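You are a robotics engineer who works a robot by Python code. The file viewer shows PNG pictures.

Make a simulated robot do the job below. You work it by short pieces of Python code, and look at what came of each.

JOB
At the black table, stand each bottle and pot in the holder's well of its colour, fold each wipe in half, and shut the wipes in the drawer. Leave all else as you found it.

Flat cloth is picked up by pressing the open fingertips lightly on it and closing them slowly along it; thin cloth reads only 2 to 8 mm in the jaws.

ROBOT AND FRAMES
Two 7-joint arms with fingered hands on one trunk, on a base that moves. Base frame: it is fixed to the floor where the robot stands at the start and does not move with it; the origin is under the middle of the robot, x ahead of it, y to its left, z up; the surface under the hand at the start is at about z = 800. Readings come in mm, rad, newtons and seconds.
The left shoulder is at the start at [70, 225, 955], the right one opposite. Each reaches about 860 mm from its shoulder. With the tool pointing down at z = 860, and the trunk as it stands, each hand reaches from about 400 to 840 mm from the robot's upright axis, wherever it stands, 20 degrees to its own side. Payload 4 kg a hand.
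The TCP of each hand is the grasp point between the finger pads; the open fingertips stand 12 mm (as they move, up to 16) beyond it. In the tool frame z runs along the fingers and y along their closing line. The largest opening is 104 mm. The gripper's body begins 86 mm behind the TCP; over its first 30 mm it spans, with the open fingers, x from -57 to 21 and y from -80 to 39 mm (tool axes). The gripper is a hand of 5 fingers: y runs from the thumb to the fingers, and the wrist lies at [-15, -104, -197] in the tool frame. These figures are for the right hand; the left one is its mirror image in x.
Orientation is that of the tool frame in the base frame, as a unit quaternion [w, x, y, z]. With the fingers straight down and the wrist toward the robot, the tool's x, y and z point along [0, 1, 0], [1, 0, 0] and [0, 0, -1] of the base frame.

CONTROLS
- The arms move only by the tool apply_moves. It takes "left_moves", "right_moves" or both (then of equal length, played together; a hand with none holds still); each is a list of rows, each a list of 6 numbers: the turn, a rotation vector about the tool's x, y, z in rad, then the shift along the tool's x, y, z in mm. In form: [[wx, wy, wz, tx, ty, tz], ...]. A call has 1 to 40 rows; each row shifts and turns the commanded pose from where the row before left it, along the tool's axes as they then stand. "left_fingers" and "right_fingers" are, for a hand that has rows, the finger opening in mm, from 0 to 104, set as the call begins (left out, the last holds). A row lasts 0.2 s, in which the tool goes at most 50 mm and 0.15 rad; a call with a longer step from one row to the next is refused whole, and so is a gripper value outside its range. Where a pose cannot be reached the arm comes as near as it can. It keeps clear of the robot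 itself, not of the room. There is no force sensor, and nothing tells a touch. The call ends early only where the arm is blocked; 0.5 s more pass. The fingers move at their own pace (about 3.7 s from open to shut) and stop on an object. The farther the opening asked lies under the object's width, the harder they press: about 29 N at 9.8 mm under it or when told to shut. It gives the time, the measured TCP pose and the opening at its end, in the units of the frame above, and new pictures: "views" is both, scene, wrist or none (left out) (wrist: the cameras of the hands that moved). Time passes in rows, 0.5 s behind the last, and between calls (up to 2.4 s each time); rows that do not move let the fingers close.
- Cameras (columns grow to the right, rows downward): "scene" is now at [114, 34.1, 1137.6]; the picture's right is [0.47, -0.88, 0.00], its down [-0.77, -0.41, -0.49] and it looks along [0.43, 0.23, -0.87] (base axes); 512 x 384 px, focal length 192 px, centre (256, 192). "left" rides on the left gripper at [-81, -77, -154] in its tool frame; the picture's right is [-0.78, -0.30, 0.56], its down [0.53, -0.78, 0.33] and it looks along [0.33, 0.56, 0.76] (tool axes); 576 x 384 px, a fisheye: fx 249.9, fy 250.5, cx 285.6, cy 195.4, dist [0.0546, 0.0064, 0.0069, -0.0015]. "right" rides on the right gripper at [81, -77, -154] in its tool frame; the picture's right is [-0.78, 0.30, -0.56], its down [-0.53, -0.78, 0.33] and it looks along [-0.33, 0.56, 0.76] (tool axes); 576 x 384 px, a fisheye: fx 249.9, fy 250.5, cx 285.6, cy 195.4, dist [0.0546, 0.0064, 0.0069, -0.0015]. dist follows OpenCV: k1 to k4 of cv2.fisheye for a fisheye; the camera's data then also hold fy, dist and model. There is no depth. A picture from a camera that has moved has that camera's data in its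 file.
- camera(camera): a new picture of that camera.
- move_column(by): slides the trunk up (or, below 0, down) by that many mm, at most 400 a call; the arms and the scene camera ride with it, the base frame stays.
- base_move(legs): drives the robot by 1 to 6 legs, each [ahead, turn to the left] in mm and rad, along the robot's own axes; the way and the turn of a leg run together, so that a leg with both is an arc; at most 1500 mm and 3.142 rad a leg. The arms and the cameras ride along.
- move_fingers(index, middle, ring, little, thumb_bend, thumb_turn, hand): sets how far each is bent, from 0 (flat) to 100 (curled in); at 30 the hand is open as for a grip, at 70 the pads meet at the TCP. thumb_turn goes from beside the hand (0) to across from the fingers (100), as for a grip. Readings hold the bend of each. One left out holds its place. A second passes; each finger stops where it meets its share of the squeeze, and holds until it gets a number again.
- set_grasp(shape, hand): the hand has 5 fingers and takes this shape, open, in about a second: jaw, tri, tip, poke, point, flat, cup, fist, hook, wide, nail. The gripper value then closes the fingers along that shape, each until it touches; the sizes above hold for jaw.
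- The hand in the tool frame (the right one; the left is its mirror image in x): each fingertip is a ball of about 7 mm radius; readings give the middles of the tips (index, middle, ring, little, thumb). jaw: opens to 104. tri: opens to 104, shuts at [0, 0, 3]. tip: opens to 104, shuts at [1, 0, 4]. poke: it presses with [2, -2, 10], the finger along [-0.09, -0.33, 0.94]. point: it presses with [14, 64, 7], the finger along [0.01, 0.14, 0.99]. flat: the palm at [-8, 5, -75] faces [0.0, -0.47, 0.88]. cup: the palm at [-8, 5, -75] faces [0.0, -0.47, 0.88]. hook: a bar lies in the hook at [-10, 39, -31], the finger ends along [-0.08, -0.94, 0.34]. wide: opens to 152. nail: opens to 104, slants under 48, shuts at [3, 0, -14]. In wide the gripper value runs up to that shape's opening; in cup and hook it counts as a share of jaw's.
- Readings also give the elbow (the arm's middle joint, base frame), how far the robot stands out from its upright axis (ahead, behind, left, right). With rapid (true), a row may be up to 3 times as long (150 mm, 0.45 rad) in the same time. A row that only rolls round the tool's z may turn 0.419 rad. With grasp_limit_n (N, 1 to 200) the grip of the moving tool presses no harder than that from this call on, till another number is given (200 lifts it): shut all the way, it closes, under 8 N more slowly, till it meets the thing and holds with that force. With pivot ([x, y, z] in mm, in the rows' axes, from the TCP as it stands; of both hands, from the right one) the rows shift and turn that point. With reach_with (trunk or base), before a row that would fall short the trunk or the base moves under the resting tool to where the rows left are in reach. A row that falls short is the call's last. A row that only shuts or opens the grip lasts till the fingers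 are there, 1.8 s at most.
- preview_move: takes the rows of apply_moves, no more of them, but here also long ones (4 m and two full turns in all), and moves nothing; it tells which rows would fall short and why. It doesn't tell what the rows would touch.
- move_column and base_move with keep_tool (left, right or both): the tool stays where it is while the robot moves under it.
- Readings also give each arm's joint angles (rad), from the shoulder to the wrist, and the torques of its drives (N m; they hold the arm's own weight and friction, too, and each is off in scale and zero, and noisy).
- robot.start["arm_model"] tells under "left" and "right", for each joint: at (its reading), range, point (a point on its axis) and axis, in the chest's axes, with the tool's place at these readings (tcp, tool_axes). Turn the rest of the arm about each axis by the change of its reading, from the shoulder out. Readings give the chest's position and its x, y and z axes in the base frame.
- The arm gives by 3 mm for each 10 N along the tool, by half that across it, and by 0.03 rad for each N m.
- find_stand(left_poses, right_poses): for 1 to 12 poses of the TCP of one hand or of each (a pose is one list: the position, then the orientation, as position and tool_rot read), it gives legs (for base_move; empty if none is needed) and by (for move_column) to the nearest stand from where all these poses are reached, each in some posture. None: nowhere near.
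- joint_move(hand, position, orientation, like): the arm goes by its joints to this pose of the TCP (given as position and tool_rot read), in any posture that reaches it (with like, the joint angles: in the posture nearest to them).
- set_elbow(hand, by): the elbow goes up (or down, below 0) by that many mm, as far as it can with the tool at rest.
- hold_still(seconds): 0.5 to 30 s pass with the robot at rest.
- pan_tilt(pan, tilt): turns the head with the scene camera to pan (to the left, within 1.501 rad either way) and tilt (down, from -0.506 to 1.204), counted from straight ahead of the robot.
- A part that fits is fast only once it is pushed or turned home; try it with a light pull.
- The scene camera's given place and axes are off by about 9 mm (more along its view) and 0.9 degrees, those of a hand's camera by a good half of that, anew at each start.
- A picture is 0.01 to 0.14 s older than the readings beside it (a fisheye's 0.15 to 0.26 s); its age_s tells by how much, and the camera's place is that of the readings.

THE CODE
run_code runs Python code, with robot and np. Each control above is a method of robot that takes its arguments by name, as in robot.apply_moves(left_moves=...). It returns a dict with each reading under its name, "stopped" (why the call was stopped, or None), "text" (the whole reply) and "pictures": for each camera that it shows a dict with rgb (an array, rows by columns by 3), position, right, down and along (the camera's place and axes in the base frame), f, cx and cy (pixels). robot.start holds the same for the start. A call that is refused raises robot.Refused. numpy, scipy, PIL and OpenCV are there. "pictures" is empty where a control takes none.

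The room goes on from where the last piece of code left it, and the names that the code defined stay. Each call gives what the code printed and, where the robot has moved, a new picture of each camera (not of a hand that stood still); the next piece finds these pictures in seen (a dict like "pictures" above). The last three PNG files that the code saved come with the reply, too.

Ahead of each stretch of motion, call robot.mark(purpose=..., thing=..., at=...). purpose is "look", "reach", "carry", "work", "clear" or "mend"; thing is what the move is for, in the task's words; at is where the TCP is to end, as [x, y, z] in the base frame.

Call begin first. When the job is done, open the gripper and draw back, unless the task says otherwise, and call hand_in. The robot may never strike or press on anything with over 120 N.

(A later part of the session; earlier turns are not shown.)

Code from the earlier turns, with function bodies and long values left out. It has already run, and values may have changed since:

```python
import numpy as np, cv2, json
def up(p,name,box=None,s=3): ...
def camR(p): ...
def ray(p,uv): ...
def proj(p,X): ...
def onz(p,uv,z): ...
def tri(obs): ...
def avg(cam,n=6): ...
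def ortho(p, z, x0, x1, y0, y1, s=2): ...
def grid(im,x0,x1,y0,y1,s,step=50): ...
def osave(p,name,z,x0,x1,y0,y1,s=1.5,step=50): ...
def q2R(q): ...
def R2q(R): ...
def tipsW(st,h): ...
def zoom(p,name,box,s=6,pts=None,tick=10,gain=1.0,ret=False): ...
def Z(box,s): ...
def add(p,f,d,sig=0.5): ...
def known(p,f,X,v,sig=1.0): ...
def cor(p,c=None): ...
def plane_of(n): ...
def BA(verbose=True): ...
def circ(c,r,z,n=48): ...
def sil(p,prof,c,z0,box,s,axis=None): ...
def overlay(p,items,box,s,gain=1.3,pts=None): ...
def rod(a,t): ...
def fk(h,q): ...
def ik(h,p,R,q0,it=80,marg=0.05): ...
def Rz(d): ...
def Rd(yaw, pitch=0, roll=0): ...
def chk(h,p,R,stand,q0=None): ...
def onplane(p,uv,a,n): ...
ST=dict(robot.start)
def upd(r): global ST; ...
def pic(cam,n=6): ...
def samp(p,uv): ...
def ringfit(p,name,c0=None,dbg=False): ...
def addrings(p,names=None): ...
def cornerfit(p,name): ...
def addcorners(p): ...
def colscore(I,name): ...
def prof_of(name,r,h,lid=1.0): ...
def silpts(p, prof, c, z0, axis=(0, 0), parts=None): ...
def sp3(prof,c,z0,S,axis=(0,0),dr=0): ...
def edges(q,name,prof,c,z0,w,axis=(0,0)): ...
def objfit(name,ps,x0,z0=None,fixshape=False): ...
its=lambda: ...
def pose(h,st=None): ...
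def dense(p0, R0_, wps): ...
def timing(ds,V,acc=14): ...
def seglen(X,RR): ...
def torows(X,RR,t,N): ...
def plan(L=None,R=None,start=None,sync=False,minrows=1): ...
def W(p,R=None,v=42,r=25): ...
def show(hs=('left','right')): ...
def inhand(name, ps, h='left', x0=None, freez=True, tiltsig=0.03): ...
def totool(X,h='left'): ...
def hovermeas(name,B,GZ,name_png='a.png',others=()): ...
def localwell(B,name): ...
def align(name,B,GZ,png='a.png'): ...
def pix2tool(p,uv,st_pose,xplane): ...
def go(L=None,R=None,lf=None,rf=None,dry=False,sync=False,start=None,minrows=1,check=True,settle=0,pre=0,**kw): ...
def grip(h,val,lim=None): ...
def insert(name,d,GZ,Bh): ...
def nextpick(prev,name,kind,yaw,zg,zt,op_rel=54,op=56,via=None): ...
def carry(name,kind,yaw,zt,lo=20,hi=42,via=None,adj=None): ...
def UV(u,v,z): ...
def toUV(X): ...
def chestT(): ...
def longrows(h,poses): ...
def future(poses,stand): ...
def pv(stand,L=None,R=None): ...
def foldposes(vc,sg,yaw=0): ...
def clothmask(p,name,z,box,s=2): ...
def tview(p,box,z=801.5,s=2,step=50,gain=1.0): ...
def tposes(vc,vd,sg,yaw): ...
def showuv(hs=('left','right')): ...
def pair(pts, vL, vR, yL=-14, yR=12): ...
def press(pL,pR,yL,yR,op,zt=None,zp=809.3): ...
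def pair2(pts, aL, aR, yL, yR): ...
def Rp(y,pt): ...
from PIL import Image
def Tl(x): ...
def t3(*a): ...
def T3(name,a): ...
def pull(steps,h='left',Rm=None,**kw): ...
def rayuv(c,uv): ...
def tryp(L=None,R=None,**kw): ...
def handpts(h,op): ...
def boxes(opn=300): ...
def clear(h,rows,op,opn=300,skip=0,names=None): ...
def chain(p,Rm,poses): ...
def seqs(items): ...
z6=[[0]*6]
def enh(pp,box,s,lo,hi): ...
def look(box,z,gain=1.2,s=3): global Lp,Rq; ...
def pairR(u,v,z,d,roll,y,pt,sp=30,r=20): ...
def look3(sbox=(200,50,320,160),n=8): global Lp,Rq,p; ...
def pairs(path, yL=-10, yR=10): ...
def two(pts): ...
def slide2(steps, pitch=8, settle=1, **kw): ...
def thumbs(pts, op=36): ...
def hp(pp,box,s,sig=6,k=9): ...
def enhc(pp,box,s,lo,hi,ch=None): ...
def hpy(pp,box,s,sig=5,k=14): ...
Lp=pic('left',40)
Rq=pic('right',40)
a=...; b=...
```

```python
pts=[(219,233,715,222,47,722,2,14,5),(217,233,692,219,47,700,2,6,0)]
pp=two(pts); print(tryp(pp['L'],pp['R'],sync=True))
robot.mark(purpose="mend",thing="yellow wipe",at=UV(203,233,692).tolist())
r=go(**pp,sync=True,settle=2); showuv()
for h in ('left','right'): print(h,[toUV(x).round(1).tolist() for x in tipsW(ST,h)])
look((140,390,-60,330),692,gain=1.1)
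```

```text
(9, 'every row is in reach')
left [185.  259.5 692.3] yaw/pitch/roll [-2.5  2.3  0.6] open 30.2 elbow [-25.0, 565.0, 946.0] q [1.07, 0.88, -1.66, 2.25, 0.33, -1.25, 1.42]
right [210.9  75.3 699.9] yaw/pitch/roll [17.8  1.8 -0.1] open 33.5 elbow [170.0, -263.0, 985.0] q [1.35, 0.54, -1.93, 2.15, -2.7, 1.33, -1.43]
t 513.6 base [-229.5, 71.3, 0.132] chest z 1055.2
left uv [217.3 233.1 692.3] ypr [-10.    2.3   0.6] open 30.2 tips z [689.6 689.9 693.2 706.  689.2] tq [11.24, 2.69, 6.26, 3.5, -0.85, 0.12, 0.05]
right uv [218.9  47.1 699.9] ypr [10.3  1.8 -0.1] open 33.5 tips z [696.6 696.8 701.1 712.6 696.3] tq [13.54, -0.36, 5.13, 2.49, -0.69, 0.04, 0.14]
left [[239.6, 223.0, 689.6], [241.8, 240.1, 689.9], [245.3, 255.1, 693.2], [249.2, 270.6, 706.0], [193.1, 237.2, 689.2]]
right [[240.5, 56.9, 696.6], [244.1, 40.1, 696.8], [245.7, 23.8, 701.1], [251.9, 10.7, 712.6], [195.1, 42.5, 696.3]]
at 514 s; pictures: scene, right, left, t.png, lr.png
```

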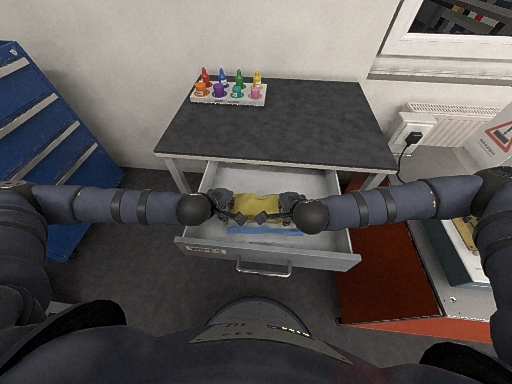

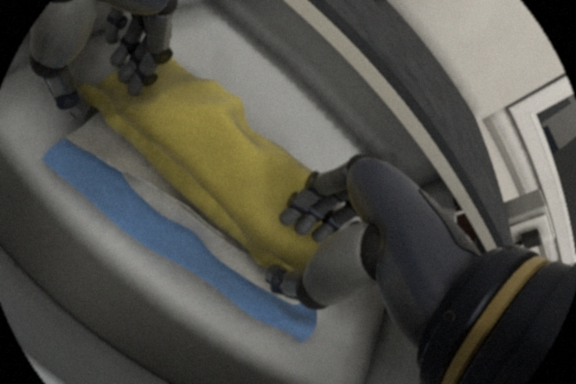

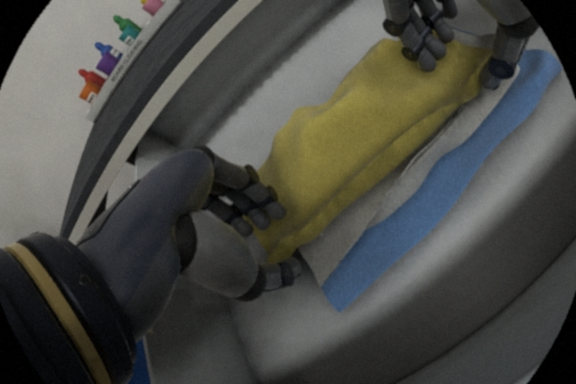

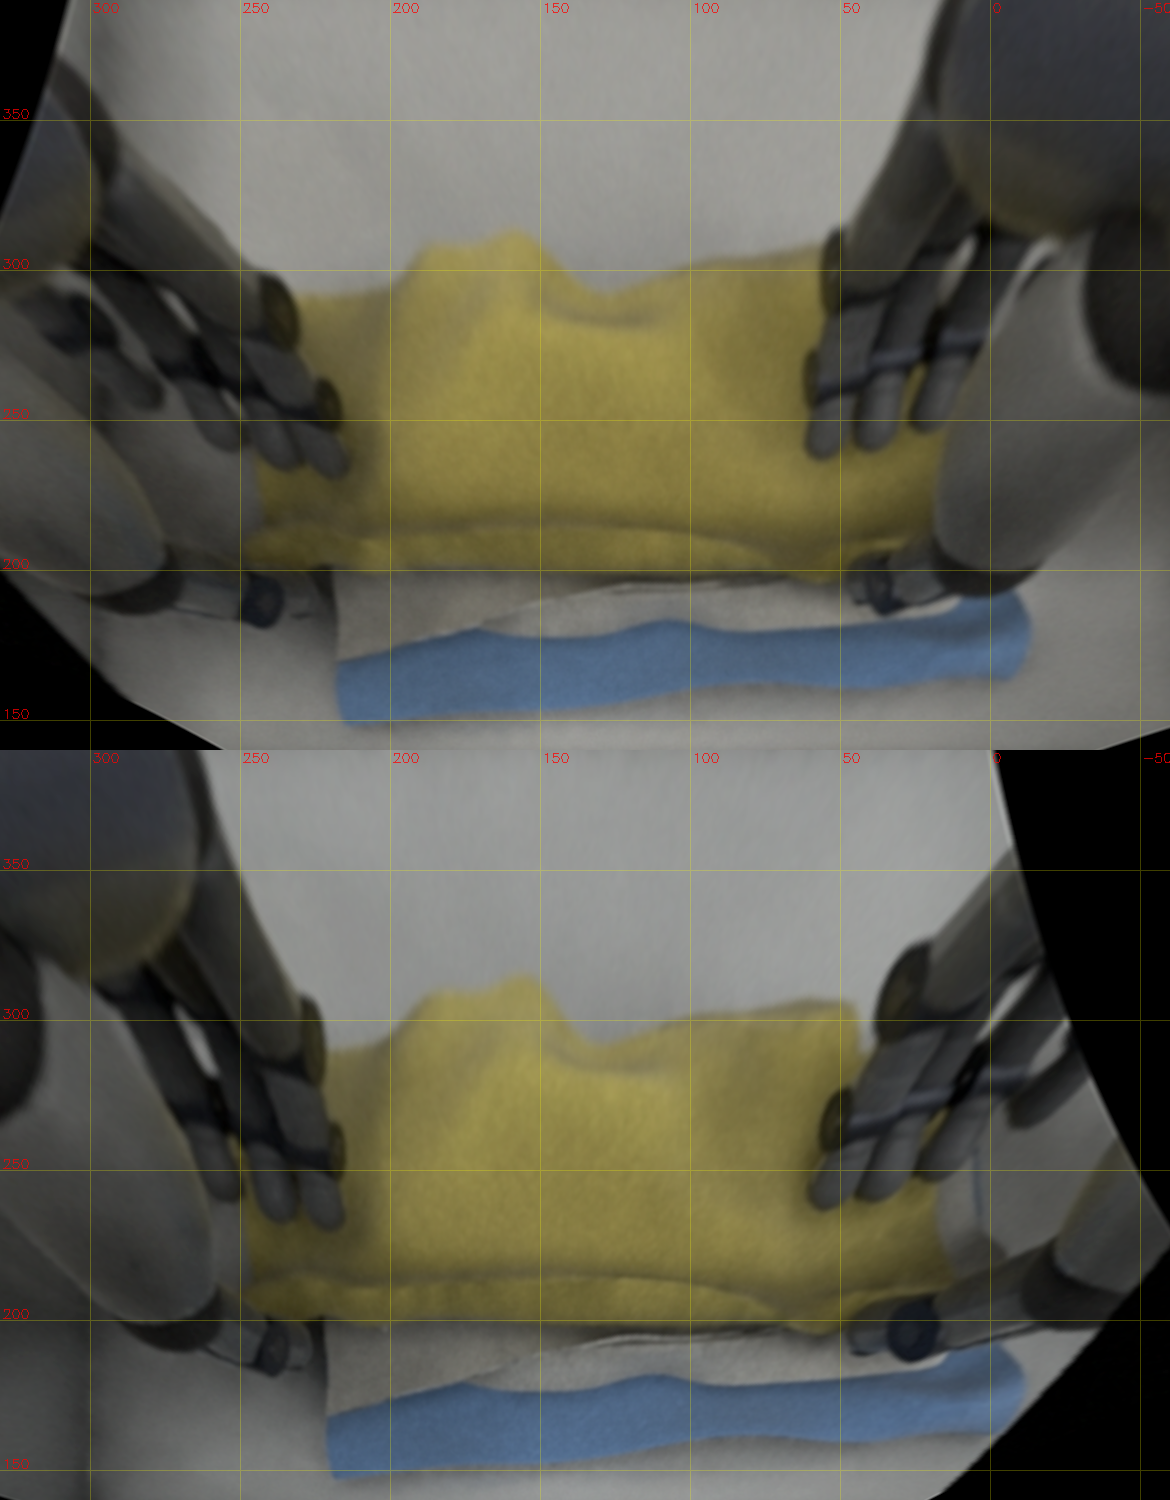

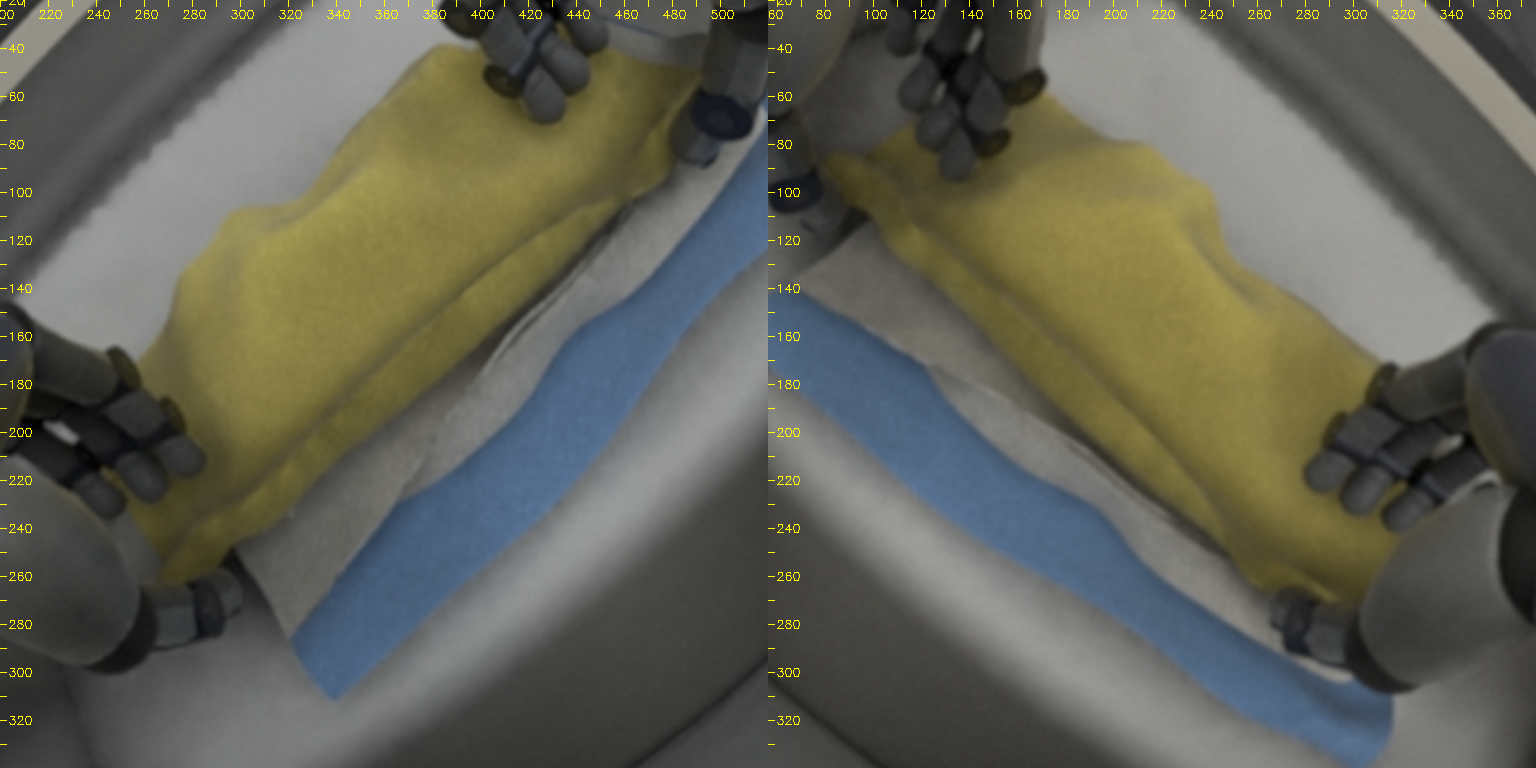

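```python
rows=[[0,0,0,0,-2.2,0.7]]*3+[[0,0,0,0,-2.2,0]]*3+z6*3
r=upd(robot.apply_moves(left_moves=rows,right_moves=rows,left_fingers=0,right_fingers=0,grasp_limit_n=20)); showuv()
print(ST['right_fingertips'],ST['left_fingertips'])
r=go(**two([(214,235,730,214,45,734,3,8,0)]),sync=True,settle=2); showuv(); print(ST['right_fingertips'],ST['left_fingertips'])
look3((200,170,320,250),n=4)
```

```text
left uv [204.4 235.4 689.2] ypr [-10.    2.2   0.6] open 0.0 tips z [684.1 685.4 689.2 702.4 684.8] tq [10.73, 2.28, 5.55, 2.98, -0.68, 0.06, -0.02]
right uv [205.9  44.5 697.4] ypr [10.3  1.8  0. ] open 0.0 tips z [694.5 692.  696.9 710.2 693.9] tq [13.84, -0.18, 4.94, 2.83, -0.66, 0.05, 0.14]
[[8.3, -3.2, 2.8], [-11.2, 1.8, 5.5], [-26.6, -0.4, 0.5], [-42.4, 2.2, -12.8], [0.0, -5.7, 3.3]] [[-6.6, 3.4, 5.2], [9.9, 1.7, 4.0], [27.5, -0.4, 0.3], [43.3, 2.0, -12.7], [-1.4, -9.2, 4.0]]
left [181.3 261.4 730.5] yaw/pitch/roll [-2.4  2.8  0.3] open 0.0 elbow [-27.0, 573.0, 964.0] q [1.14, 0.92, -1.63, 2.33, 0.41, -1.3, 1.4]
right [206.   73.2 734.2] yaw/pitch/roll [17.4  2.9 -0.6] open 0.0 elbow [173.0, -266.0, 1002.0] q [1.41, 0.55, -1.89, 2.23, -2.64, 1.41, -1.44]
t 517.9 base [-229.5, 71.3, 0.132] chest z 1054.6
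left uv [213.9 235.5 730.5] ypr [-9.9  2.8  0.3] open 0.0 tips z [725.4 726.6 730.3 743.5 725.3] tq [10.75, 1.72, 5.94, 2.31, -0.89, 0.24, 0.07]
right uv [213.8  45.7 734.2] ypr [ 9.9  2.9 -0.6] open 0.0 tips z [731.4 729.1 734.  747.5 730.3] tq [13.73, -0.24, 5.49, 1.99, -0.6, -0.04, 0.07]
[[7.5, 0.4, 2.7], [-11.4, 1.9, 5.3], [-26.6, -0.4, 0.5], [-42.4, 2.2, -12.8], [-1.0, -3.5, 3.7]] [[-6.6, 3.4, 5.2], [9.9, 1.7, 4.0], [27.5, -0.4, 0.3], [43.3, 2.0, -12.7], [-1.5, -9.4, 4.7]]
at 518 s; pictures: scene, right, left, lr.png, s.png
```

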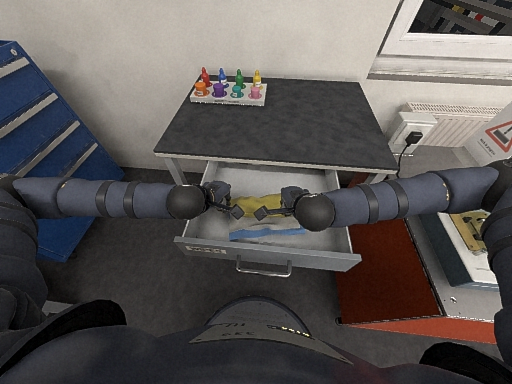

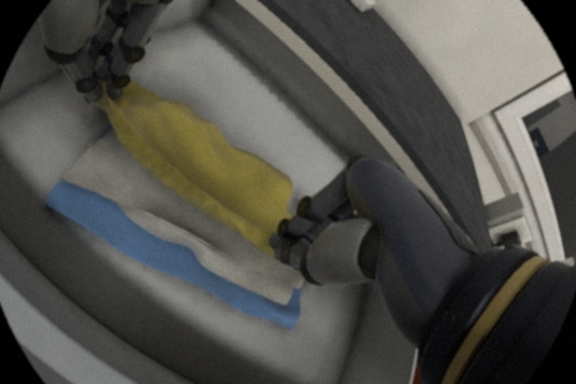

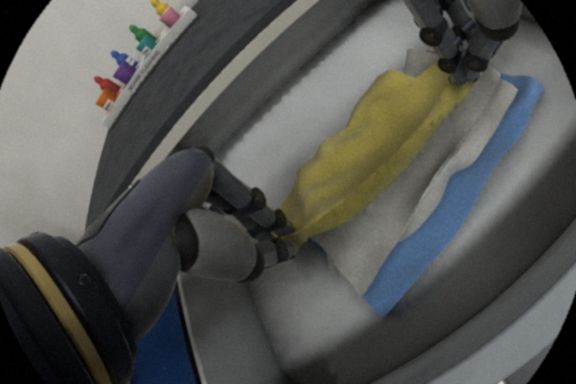

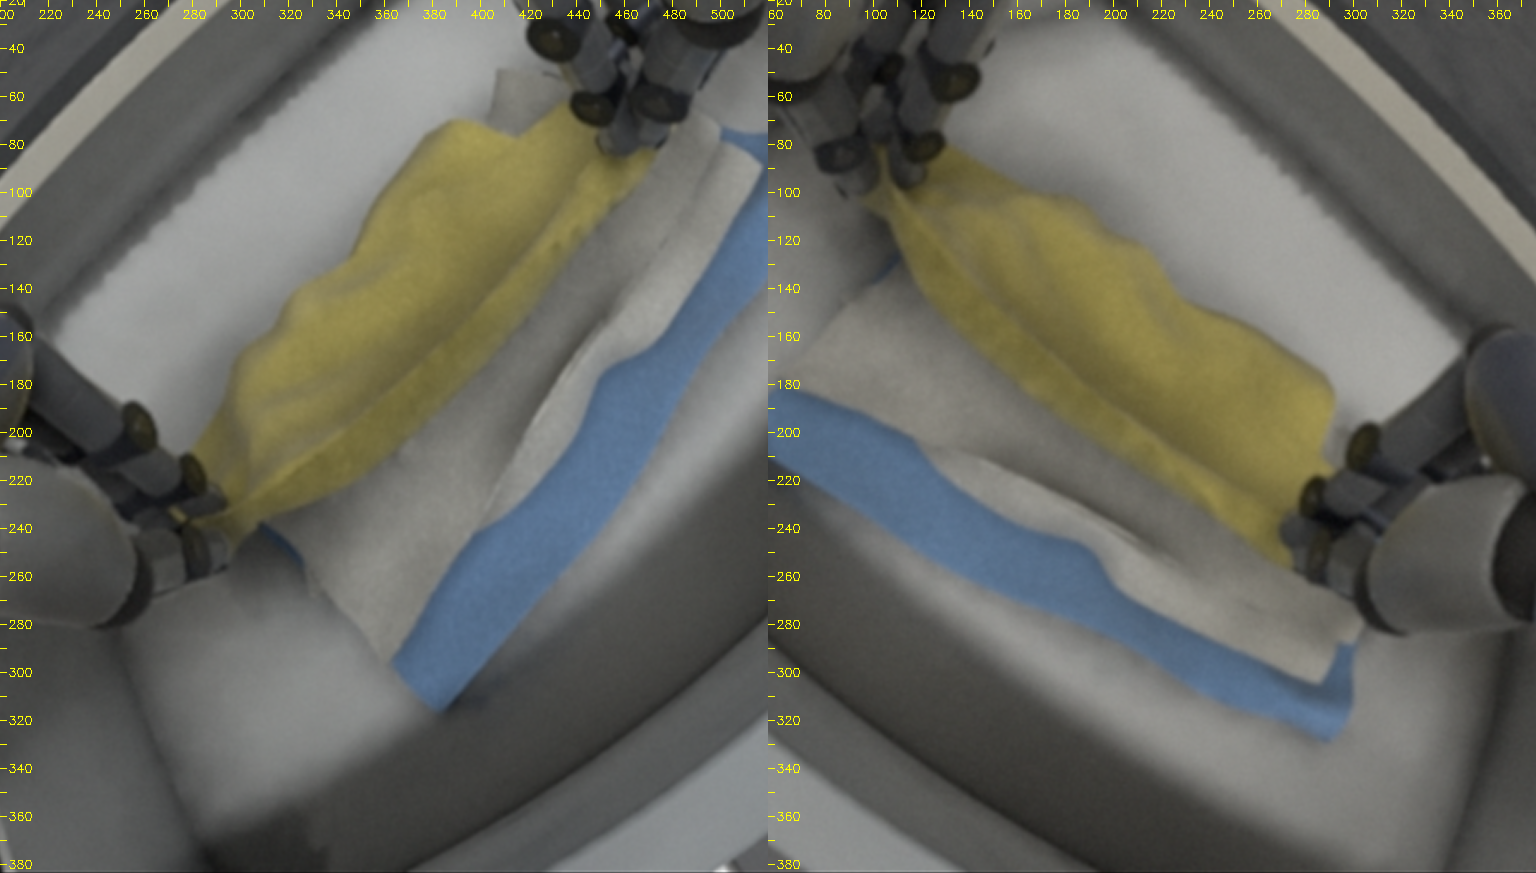

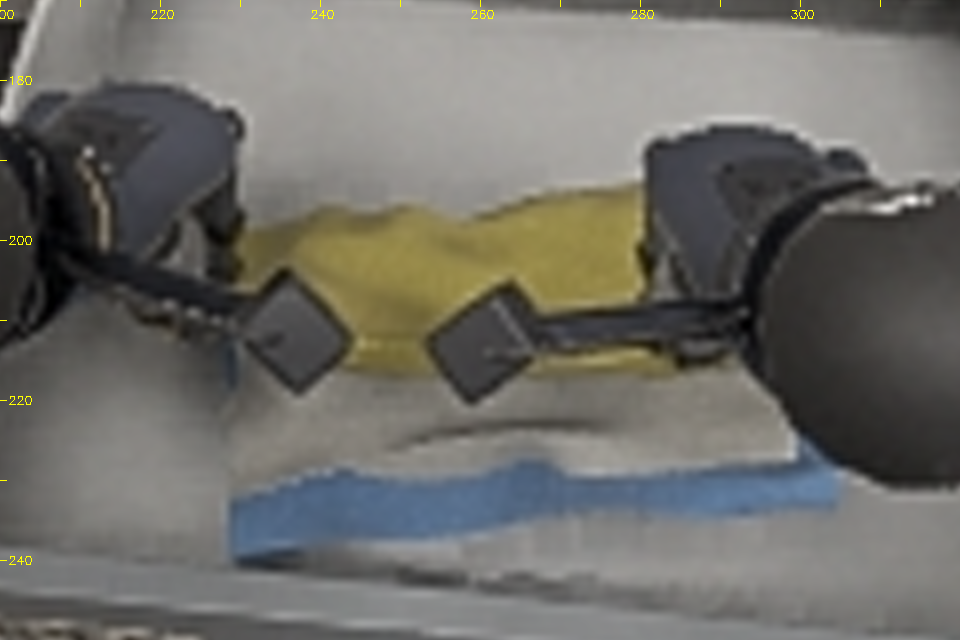

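```python
Lp=pic('left',12); Rq=pic('right',12)
a=enhc(Lp,(390,30,530,150),6,30,140); b=enhc(Rq,(200,180,340,300),6,30,150)
Image.fromarray(np.hstack([a,b])).save('z7.png')
for X in ((204,22,700),(205,45,700),(214,45,728),(214,22,728)):
    print(X,np.round(proj(cor(Lp),UV(*X))),np.round(proj(cor(Rq),UV(*X))))
look((120,370,-60,330),700,gain=1.1)
```

```text
(204, 22, 700) [491.  87.] [279. 278.]
(205, 45, 700) [474. 103.] [260. 262.]
(214, 45, 728) [464.  73.] [282. 247.]
(214, 22, 728) [481.  56.] [303. 264.]
at 518 s; pictures: z7.png, t.png, lr.png
```

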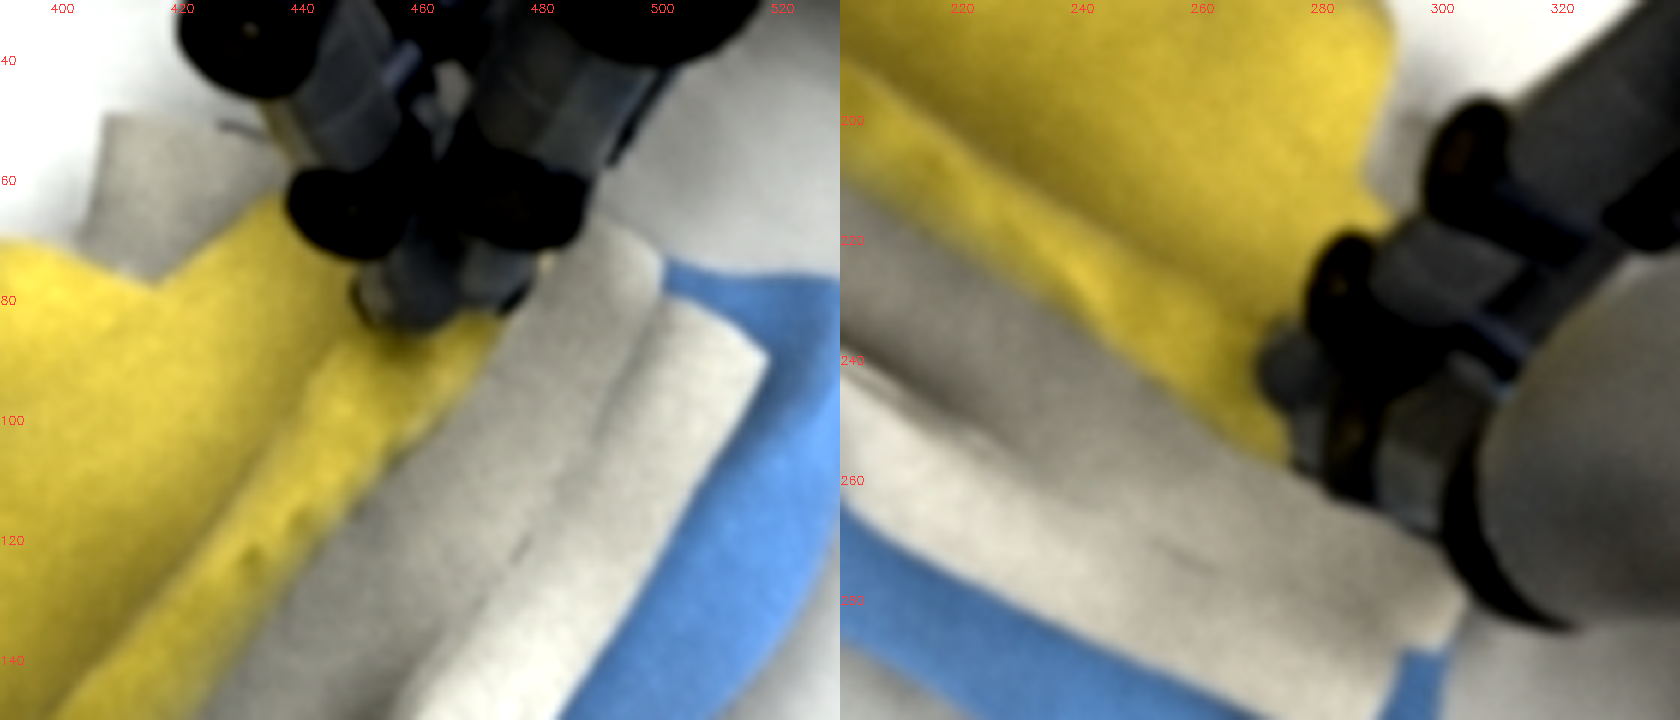

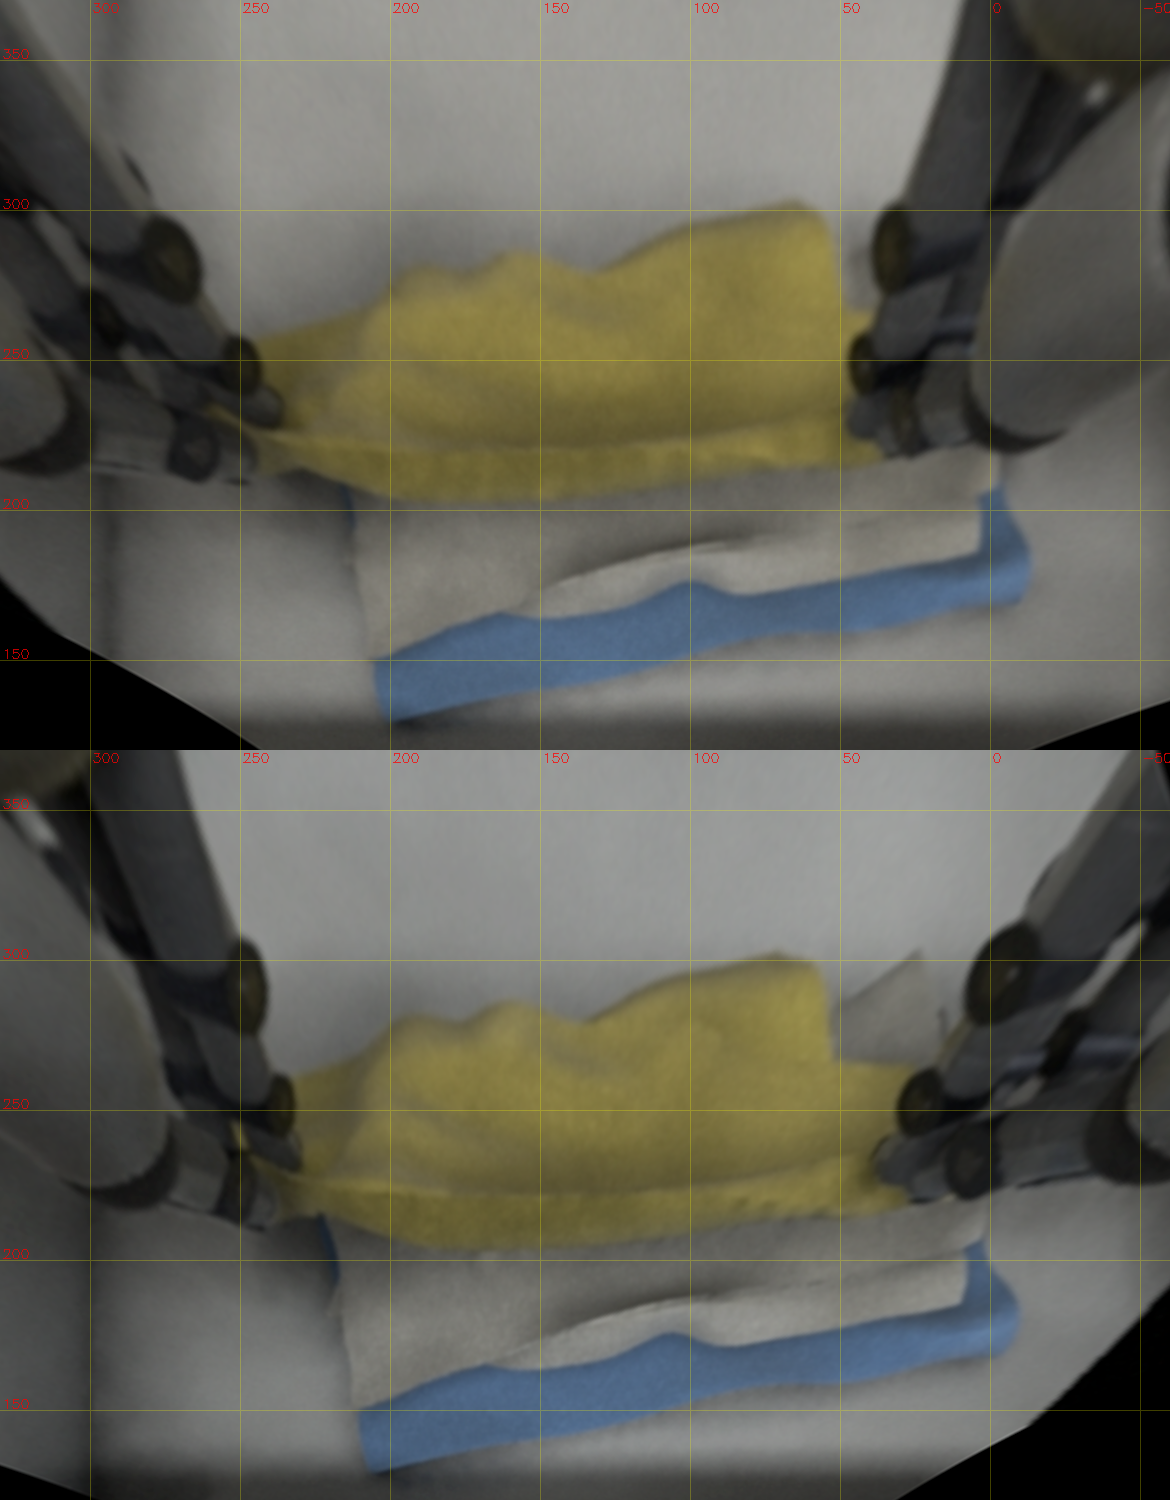

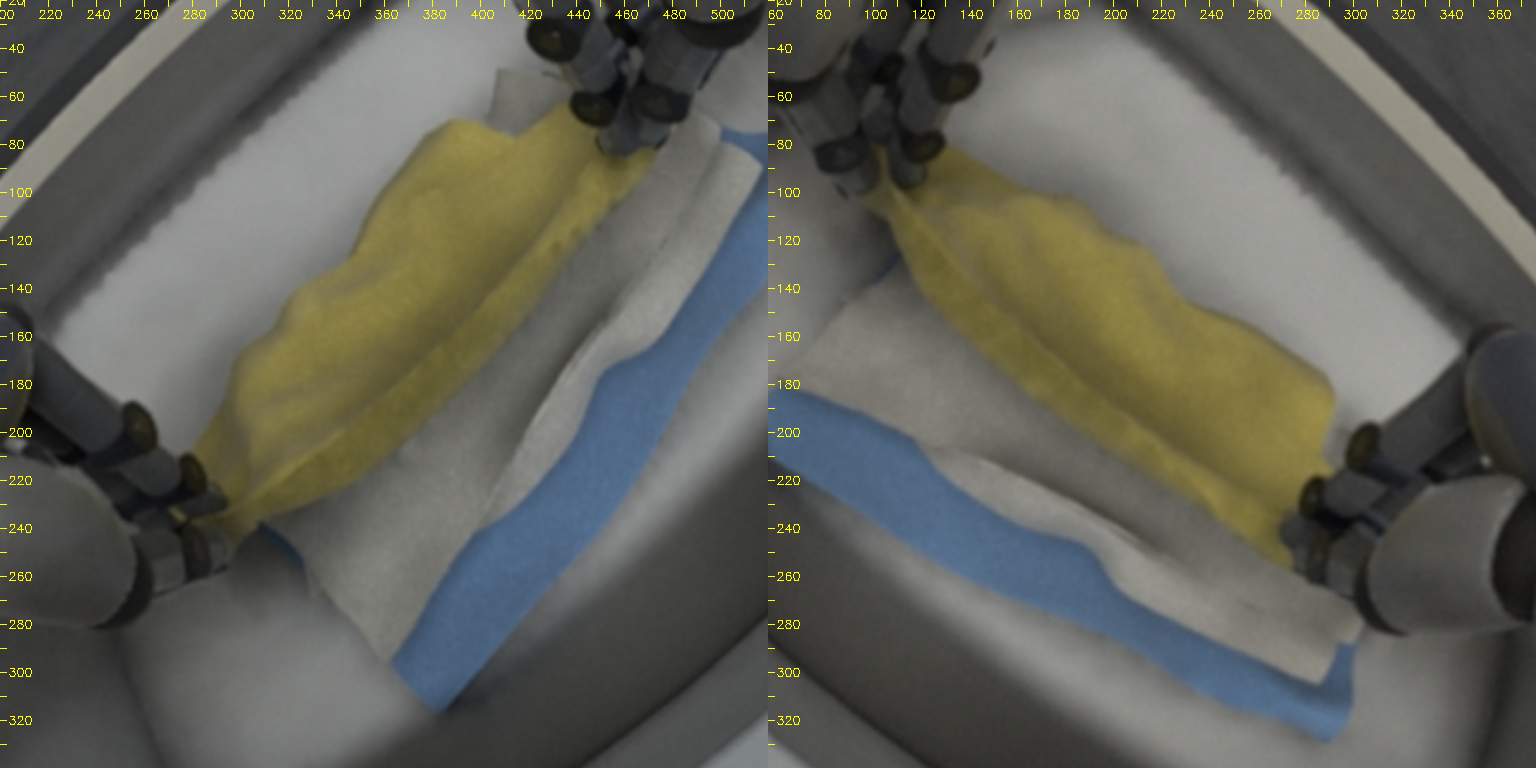

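```python
p=pic('scene',16)
zoom(p,'s.png',(240,185,310,240),s=16,gain=1.0)
c=p['rgb'].astype(float); yel=(c[...,0]+c[...,1])/2-c[...,2]
for x in (248,252,266,272,276,280,283):
    col=yel[205:226,x]; i=np.where(col>25)[0].max(); y=205+i+(col[i]-25)/(col[i]-col[i+1])
    out=[]
    for z in (685,695,705,715,725):
        X=onz(cor(p),(x,y),z); q=proj(cor(Rq),X); cc=Rq['rgb'][int(round(q[1])),int(round(q[0]))].astype(float)
        out.append((z,toUV(X)[:2].round().tolist(),int((cc[0]+cc[1])/2-cc[2])))
    print(x,round(y,1),out)
```

```text
248 216.7 [(685, [212.0, 162.0], 36), (695, [207.0, 161.0], 34), (705, [201.0, 160.0], 26), (715, [196.0, 159.0], 21), (725, [190.0, 158.0], 13)]
252 217.1 [(685, [212.0, 148.0], 39), (695, [207.0, 148.0], 35), (705, [201.0, 147.0], 25), (715, [196.0, 146.0], 14), (725, [190.0, 145.0], 11)]
266 207.8 [(685, [253.0, 104.0], 55), (695, [247.0, 105.0], 56), (705, [241.0, 105.0], 57), (715, [235.0, 105.0], 58), (725, [228.0, 105.0], 58)]
272 216.7 [(685, [220.0, 82.0], 29), (695, [215.0, 83.0], 22), (705, [209.0, 83.0], 16), (715, [203.0, 84.0], 10), (725, [198.0, 84.0], 7)]
276 216.8 [(685, [221.0, 69.0], 24), (695, [216.0, 70.0], 23), (705, [210.0, 70.0], 15), (715, [204.0, 71.0], 9), (725, [199.0, 72.0], 9)]
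280 217.0 [(685, [222.0, 56.0], 26), (695, [216.0, 57.0], 17), (705, [211.0, 58.0], 16), (715, [205.0, 59.0], 16), (725, [200.0, 59.0], 12)]
283 217.3 [(685, [222.0, 46.0], 29), (695, [216.0, 47.0], 21), (705, [211.0, 48.0], 20), (715, [205.0, 49.0], 11), (725, [199.0, 50.0], 10)]
at 518 s; pictures: s.png
```

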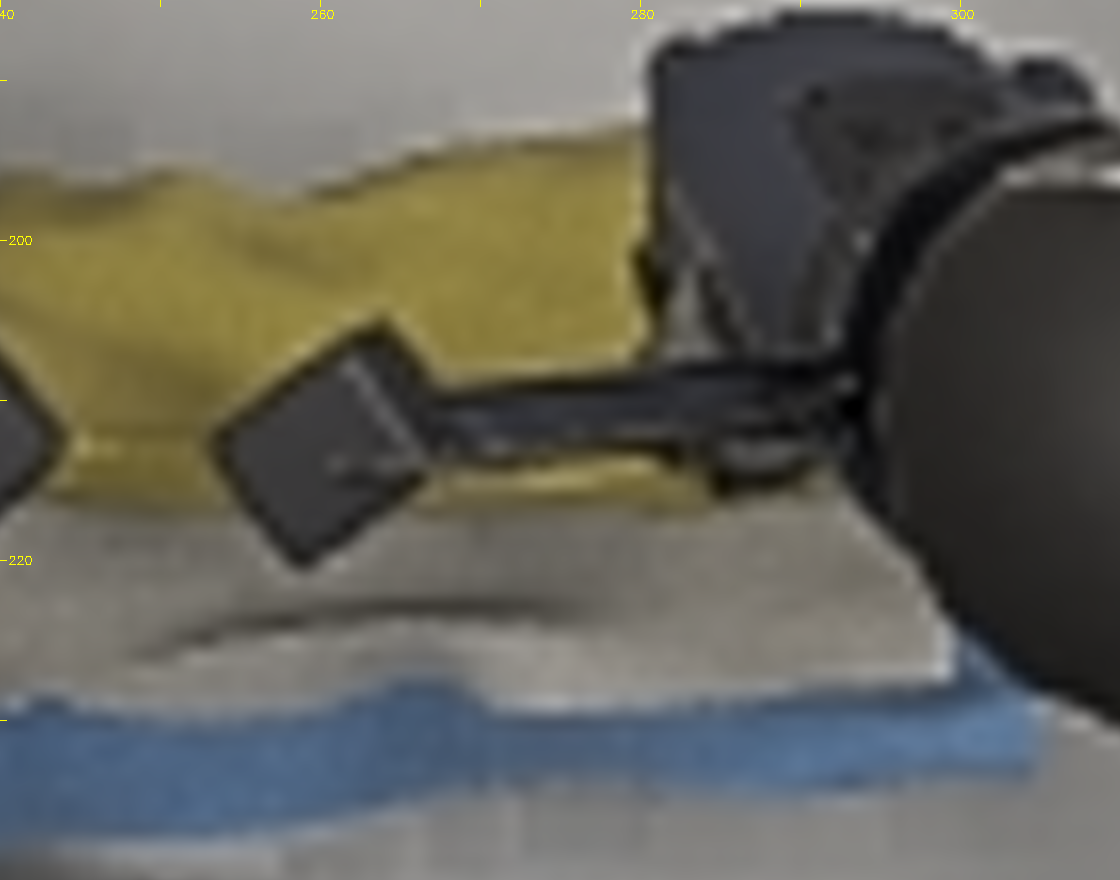

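```python
import inspect
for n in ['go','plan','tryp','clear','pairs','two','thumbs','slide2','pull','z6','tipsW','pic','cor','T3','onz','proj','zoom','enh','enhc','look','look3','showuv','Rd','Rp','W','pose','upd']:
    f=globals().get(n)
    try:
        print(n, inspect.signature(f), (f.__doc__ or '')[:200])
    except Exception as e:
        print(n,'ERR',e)
showuv()
print(ST['left_fingertips'], ST['right_fingertips'])
print([k for k in ST.keys()])
```

```text
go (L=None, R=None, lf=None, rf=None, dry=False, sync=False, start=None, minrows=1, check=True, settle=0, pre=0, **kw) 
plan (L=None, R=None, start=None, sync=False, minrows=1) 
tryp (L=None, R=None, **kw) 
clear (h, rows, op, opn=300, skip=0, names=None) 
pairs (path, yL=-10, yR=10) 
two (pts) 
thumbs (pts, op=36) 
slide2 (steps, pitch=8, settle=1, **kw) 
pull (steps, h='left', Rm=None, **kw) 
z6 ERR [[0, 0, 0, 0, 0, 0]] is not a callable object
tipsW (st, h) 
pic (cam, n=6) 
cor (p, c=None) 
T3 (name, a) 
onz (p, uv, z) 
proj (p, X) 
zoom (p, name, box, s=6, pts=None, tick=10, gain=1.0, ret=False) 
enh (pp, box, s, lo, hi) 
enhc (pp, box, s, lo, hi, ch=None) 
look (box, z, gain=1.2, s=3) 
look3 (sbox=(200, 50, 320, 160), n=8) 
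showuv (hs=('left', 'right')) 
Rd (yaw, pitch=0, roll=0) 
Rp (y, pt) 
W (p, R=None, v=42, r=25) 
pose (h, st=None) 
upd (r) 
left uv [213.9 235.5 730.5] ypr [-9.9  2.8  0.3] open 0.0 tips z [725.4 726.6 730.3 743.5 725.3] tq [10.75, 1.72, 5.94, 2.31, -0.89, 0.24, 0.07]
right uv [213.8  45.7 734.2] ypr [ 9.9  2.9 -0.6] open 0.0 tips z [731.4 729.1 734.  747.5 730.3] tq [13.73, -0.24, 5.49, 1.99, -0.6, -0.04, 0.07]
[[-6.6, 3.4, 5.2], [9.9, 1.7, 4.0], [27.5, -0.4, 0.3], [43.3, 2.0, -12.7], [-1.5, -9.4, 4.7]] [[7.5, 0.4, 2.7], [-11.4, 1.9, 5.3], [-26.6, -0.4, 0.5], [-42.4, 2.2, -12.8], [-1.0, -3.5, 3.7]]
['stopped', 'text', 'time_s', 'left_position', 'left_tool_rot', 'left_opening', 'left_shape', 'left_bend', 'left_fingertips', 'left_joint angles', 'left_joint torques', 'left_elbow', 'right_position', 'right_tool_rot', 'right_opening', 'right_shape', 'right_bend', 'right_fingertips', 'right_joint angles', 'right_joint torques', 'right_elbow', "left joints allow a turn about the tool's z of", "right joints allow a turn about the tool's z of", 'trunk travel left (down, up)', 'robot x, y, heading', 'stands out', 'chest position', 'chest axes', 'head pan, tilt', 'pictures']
at 518 s; pictures: none, as the robot has not moved
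```

```python
from PIL import Image
pr=pic('right',6); pl=pic('left',6); ps=pic('scene',6)
print(type(pr), pr.keys())
def up(p,s,g=1.0):
    a=np.clip(np.array(p['rgb'],float)*g,0,255).astype(np.uint8)
    return Image.fromarray(a).resize((a.shape[1]*s,a.shape[0]*s),Image.LANCZOS)
up(pr,2).save('r.png'); up(pl,2).save('l.png'); up(ps,2).save('s.png')
```

```text
<class 'dict'> dict_keys(['position', 'right', 'down', 'along', 'f', 'cx', 'cy', 'fy', 'dist', 'model', 'age_s', 'rgb', 'cam'])
at 518 s; pictures: r.png, l.png, s.png
```

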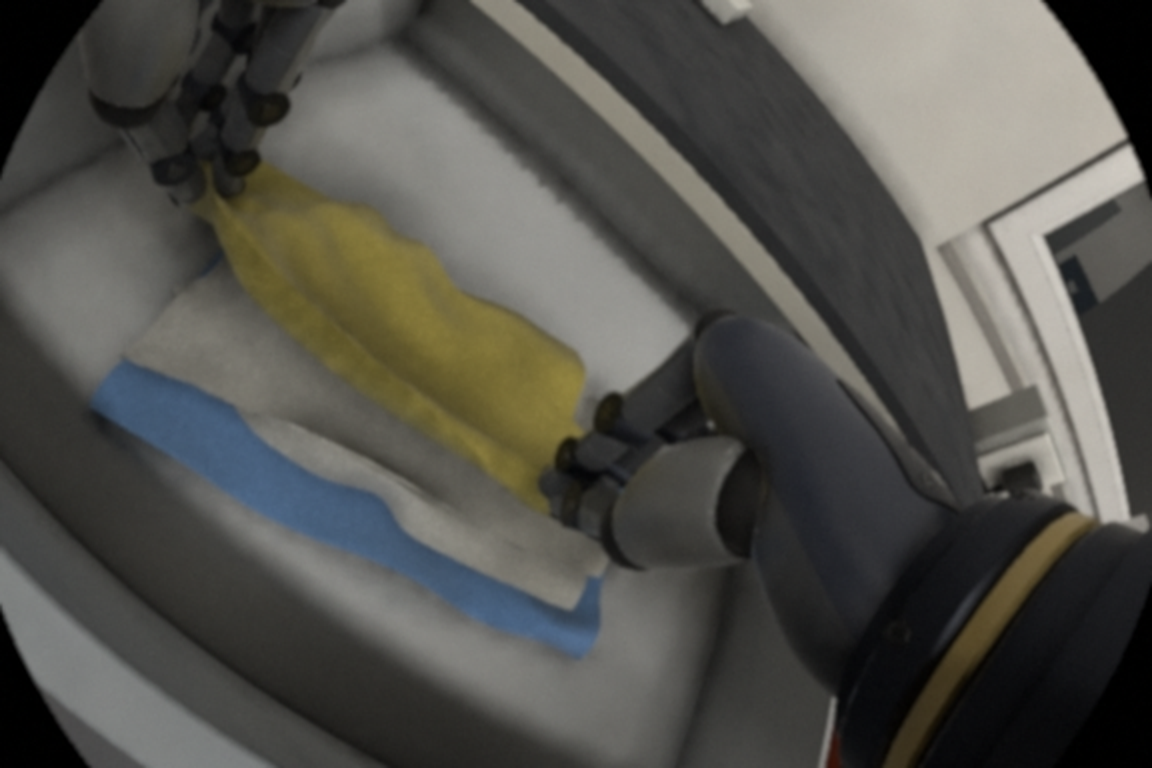

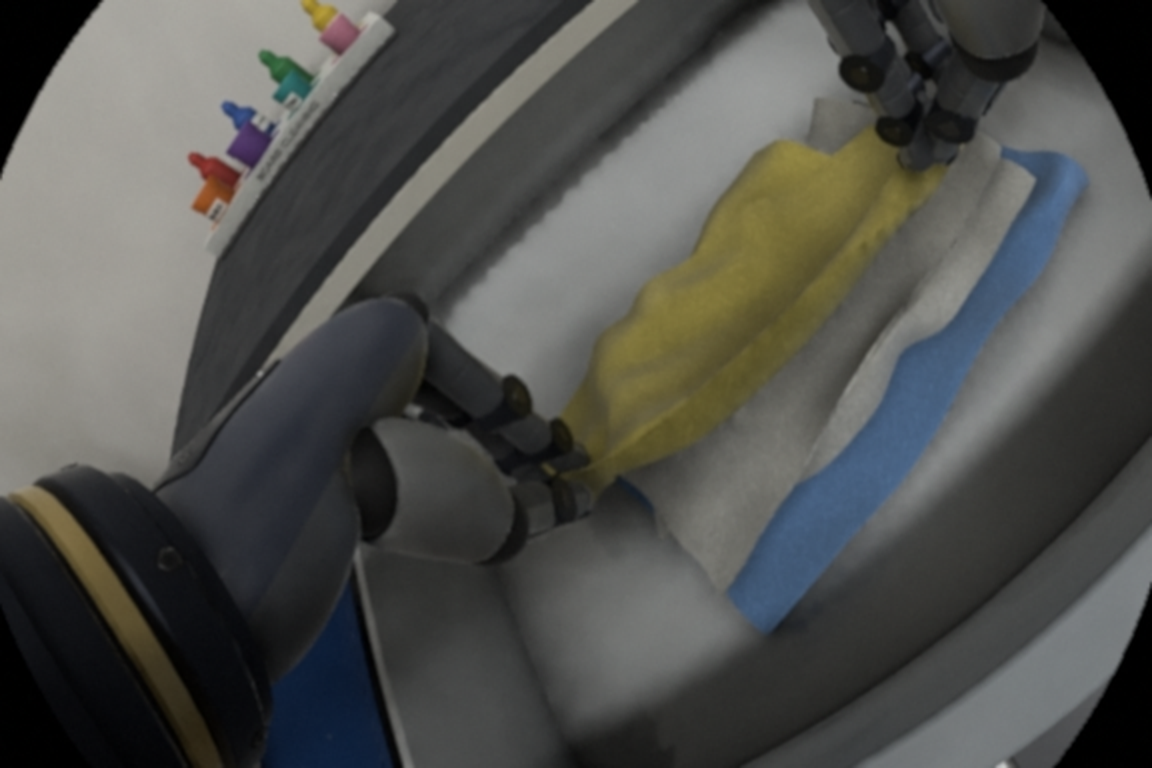

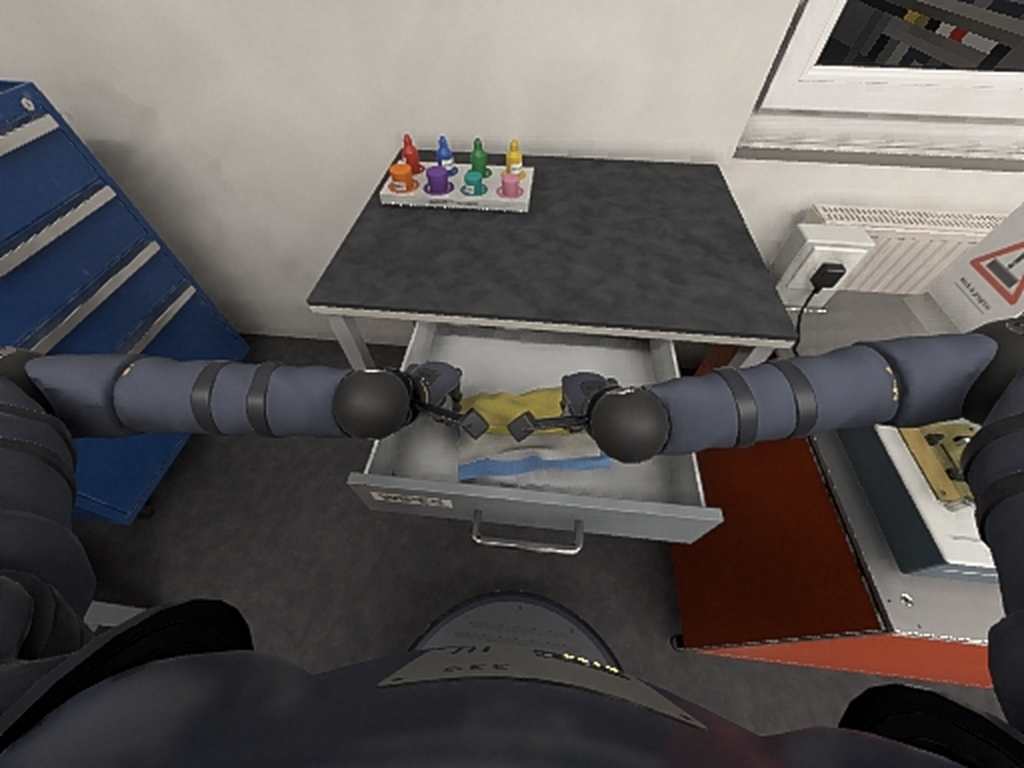

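```python
zoom(pl,'zl.png',(380,30,520,135),s=8,gain=1.5)
zoom(pr,'zr.png',(215,180,355,300),s=7,gain=1.5)
print(tipsW(ST,'right'))
for h in ['left','right']:
    print(h,[np.round(toUV(t),1) for t in tipsW(ST,h)])
```

```text
[[204.3  80.5 731.4]
 [211.5  62.9 729.1]
 [213.6  47.7 734. ]
 [220.1  33.3 747.5]
 [203.2  71.2 730.3]]
left [array([216.3, 228.4, 725.4]), array([217.4, 244.9, 726.6]), array([218.2, 262.7, 730.3]), array([222.6, 277.9, 743.5]), array([204.6, 235.6, 725.3])]
right [array([213. ,  53.1, 731.4]), array([217.9,  34.8, 729.1]), array([218. ,  19.4, 734. ]), array([222.6,   4.3, 747.5]), array([210.7,  44.1, 730.3])]
at 518 s; pictures: zl.png, zr.png
```

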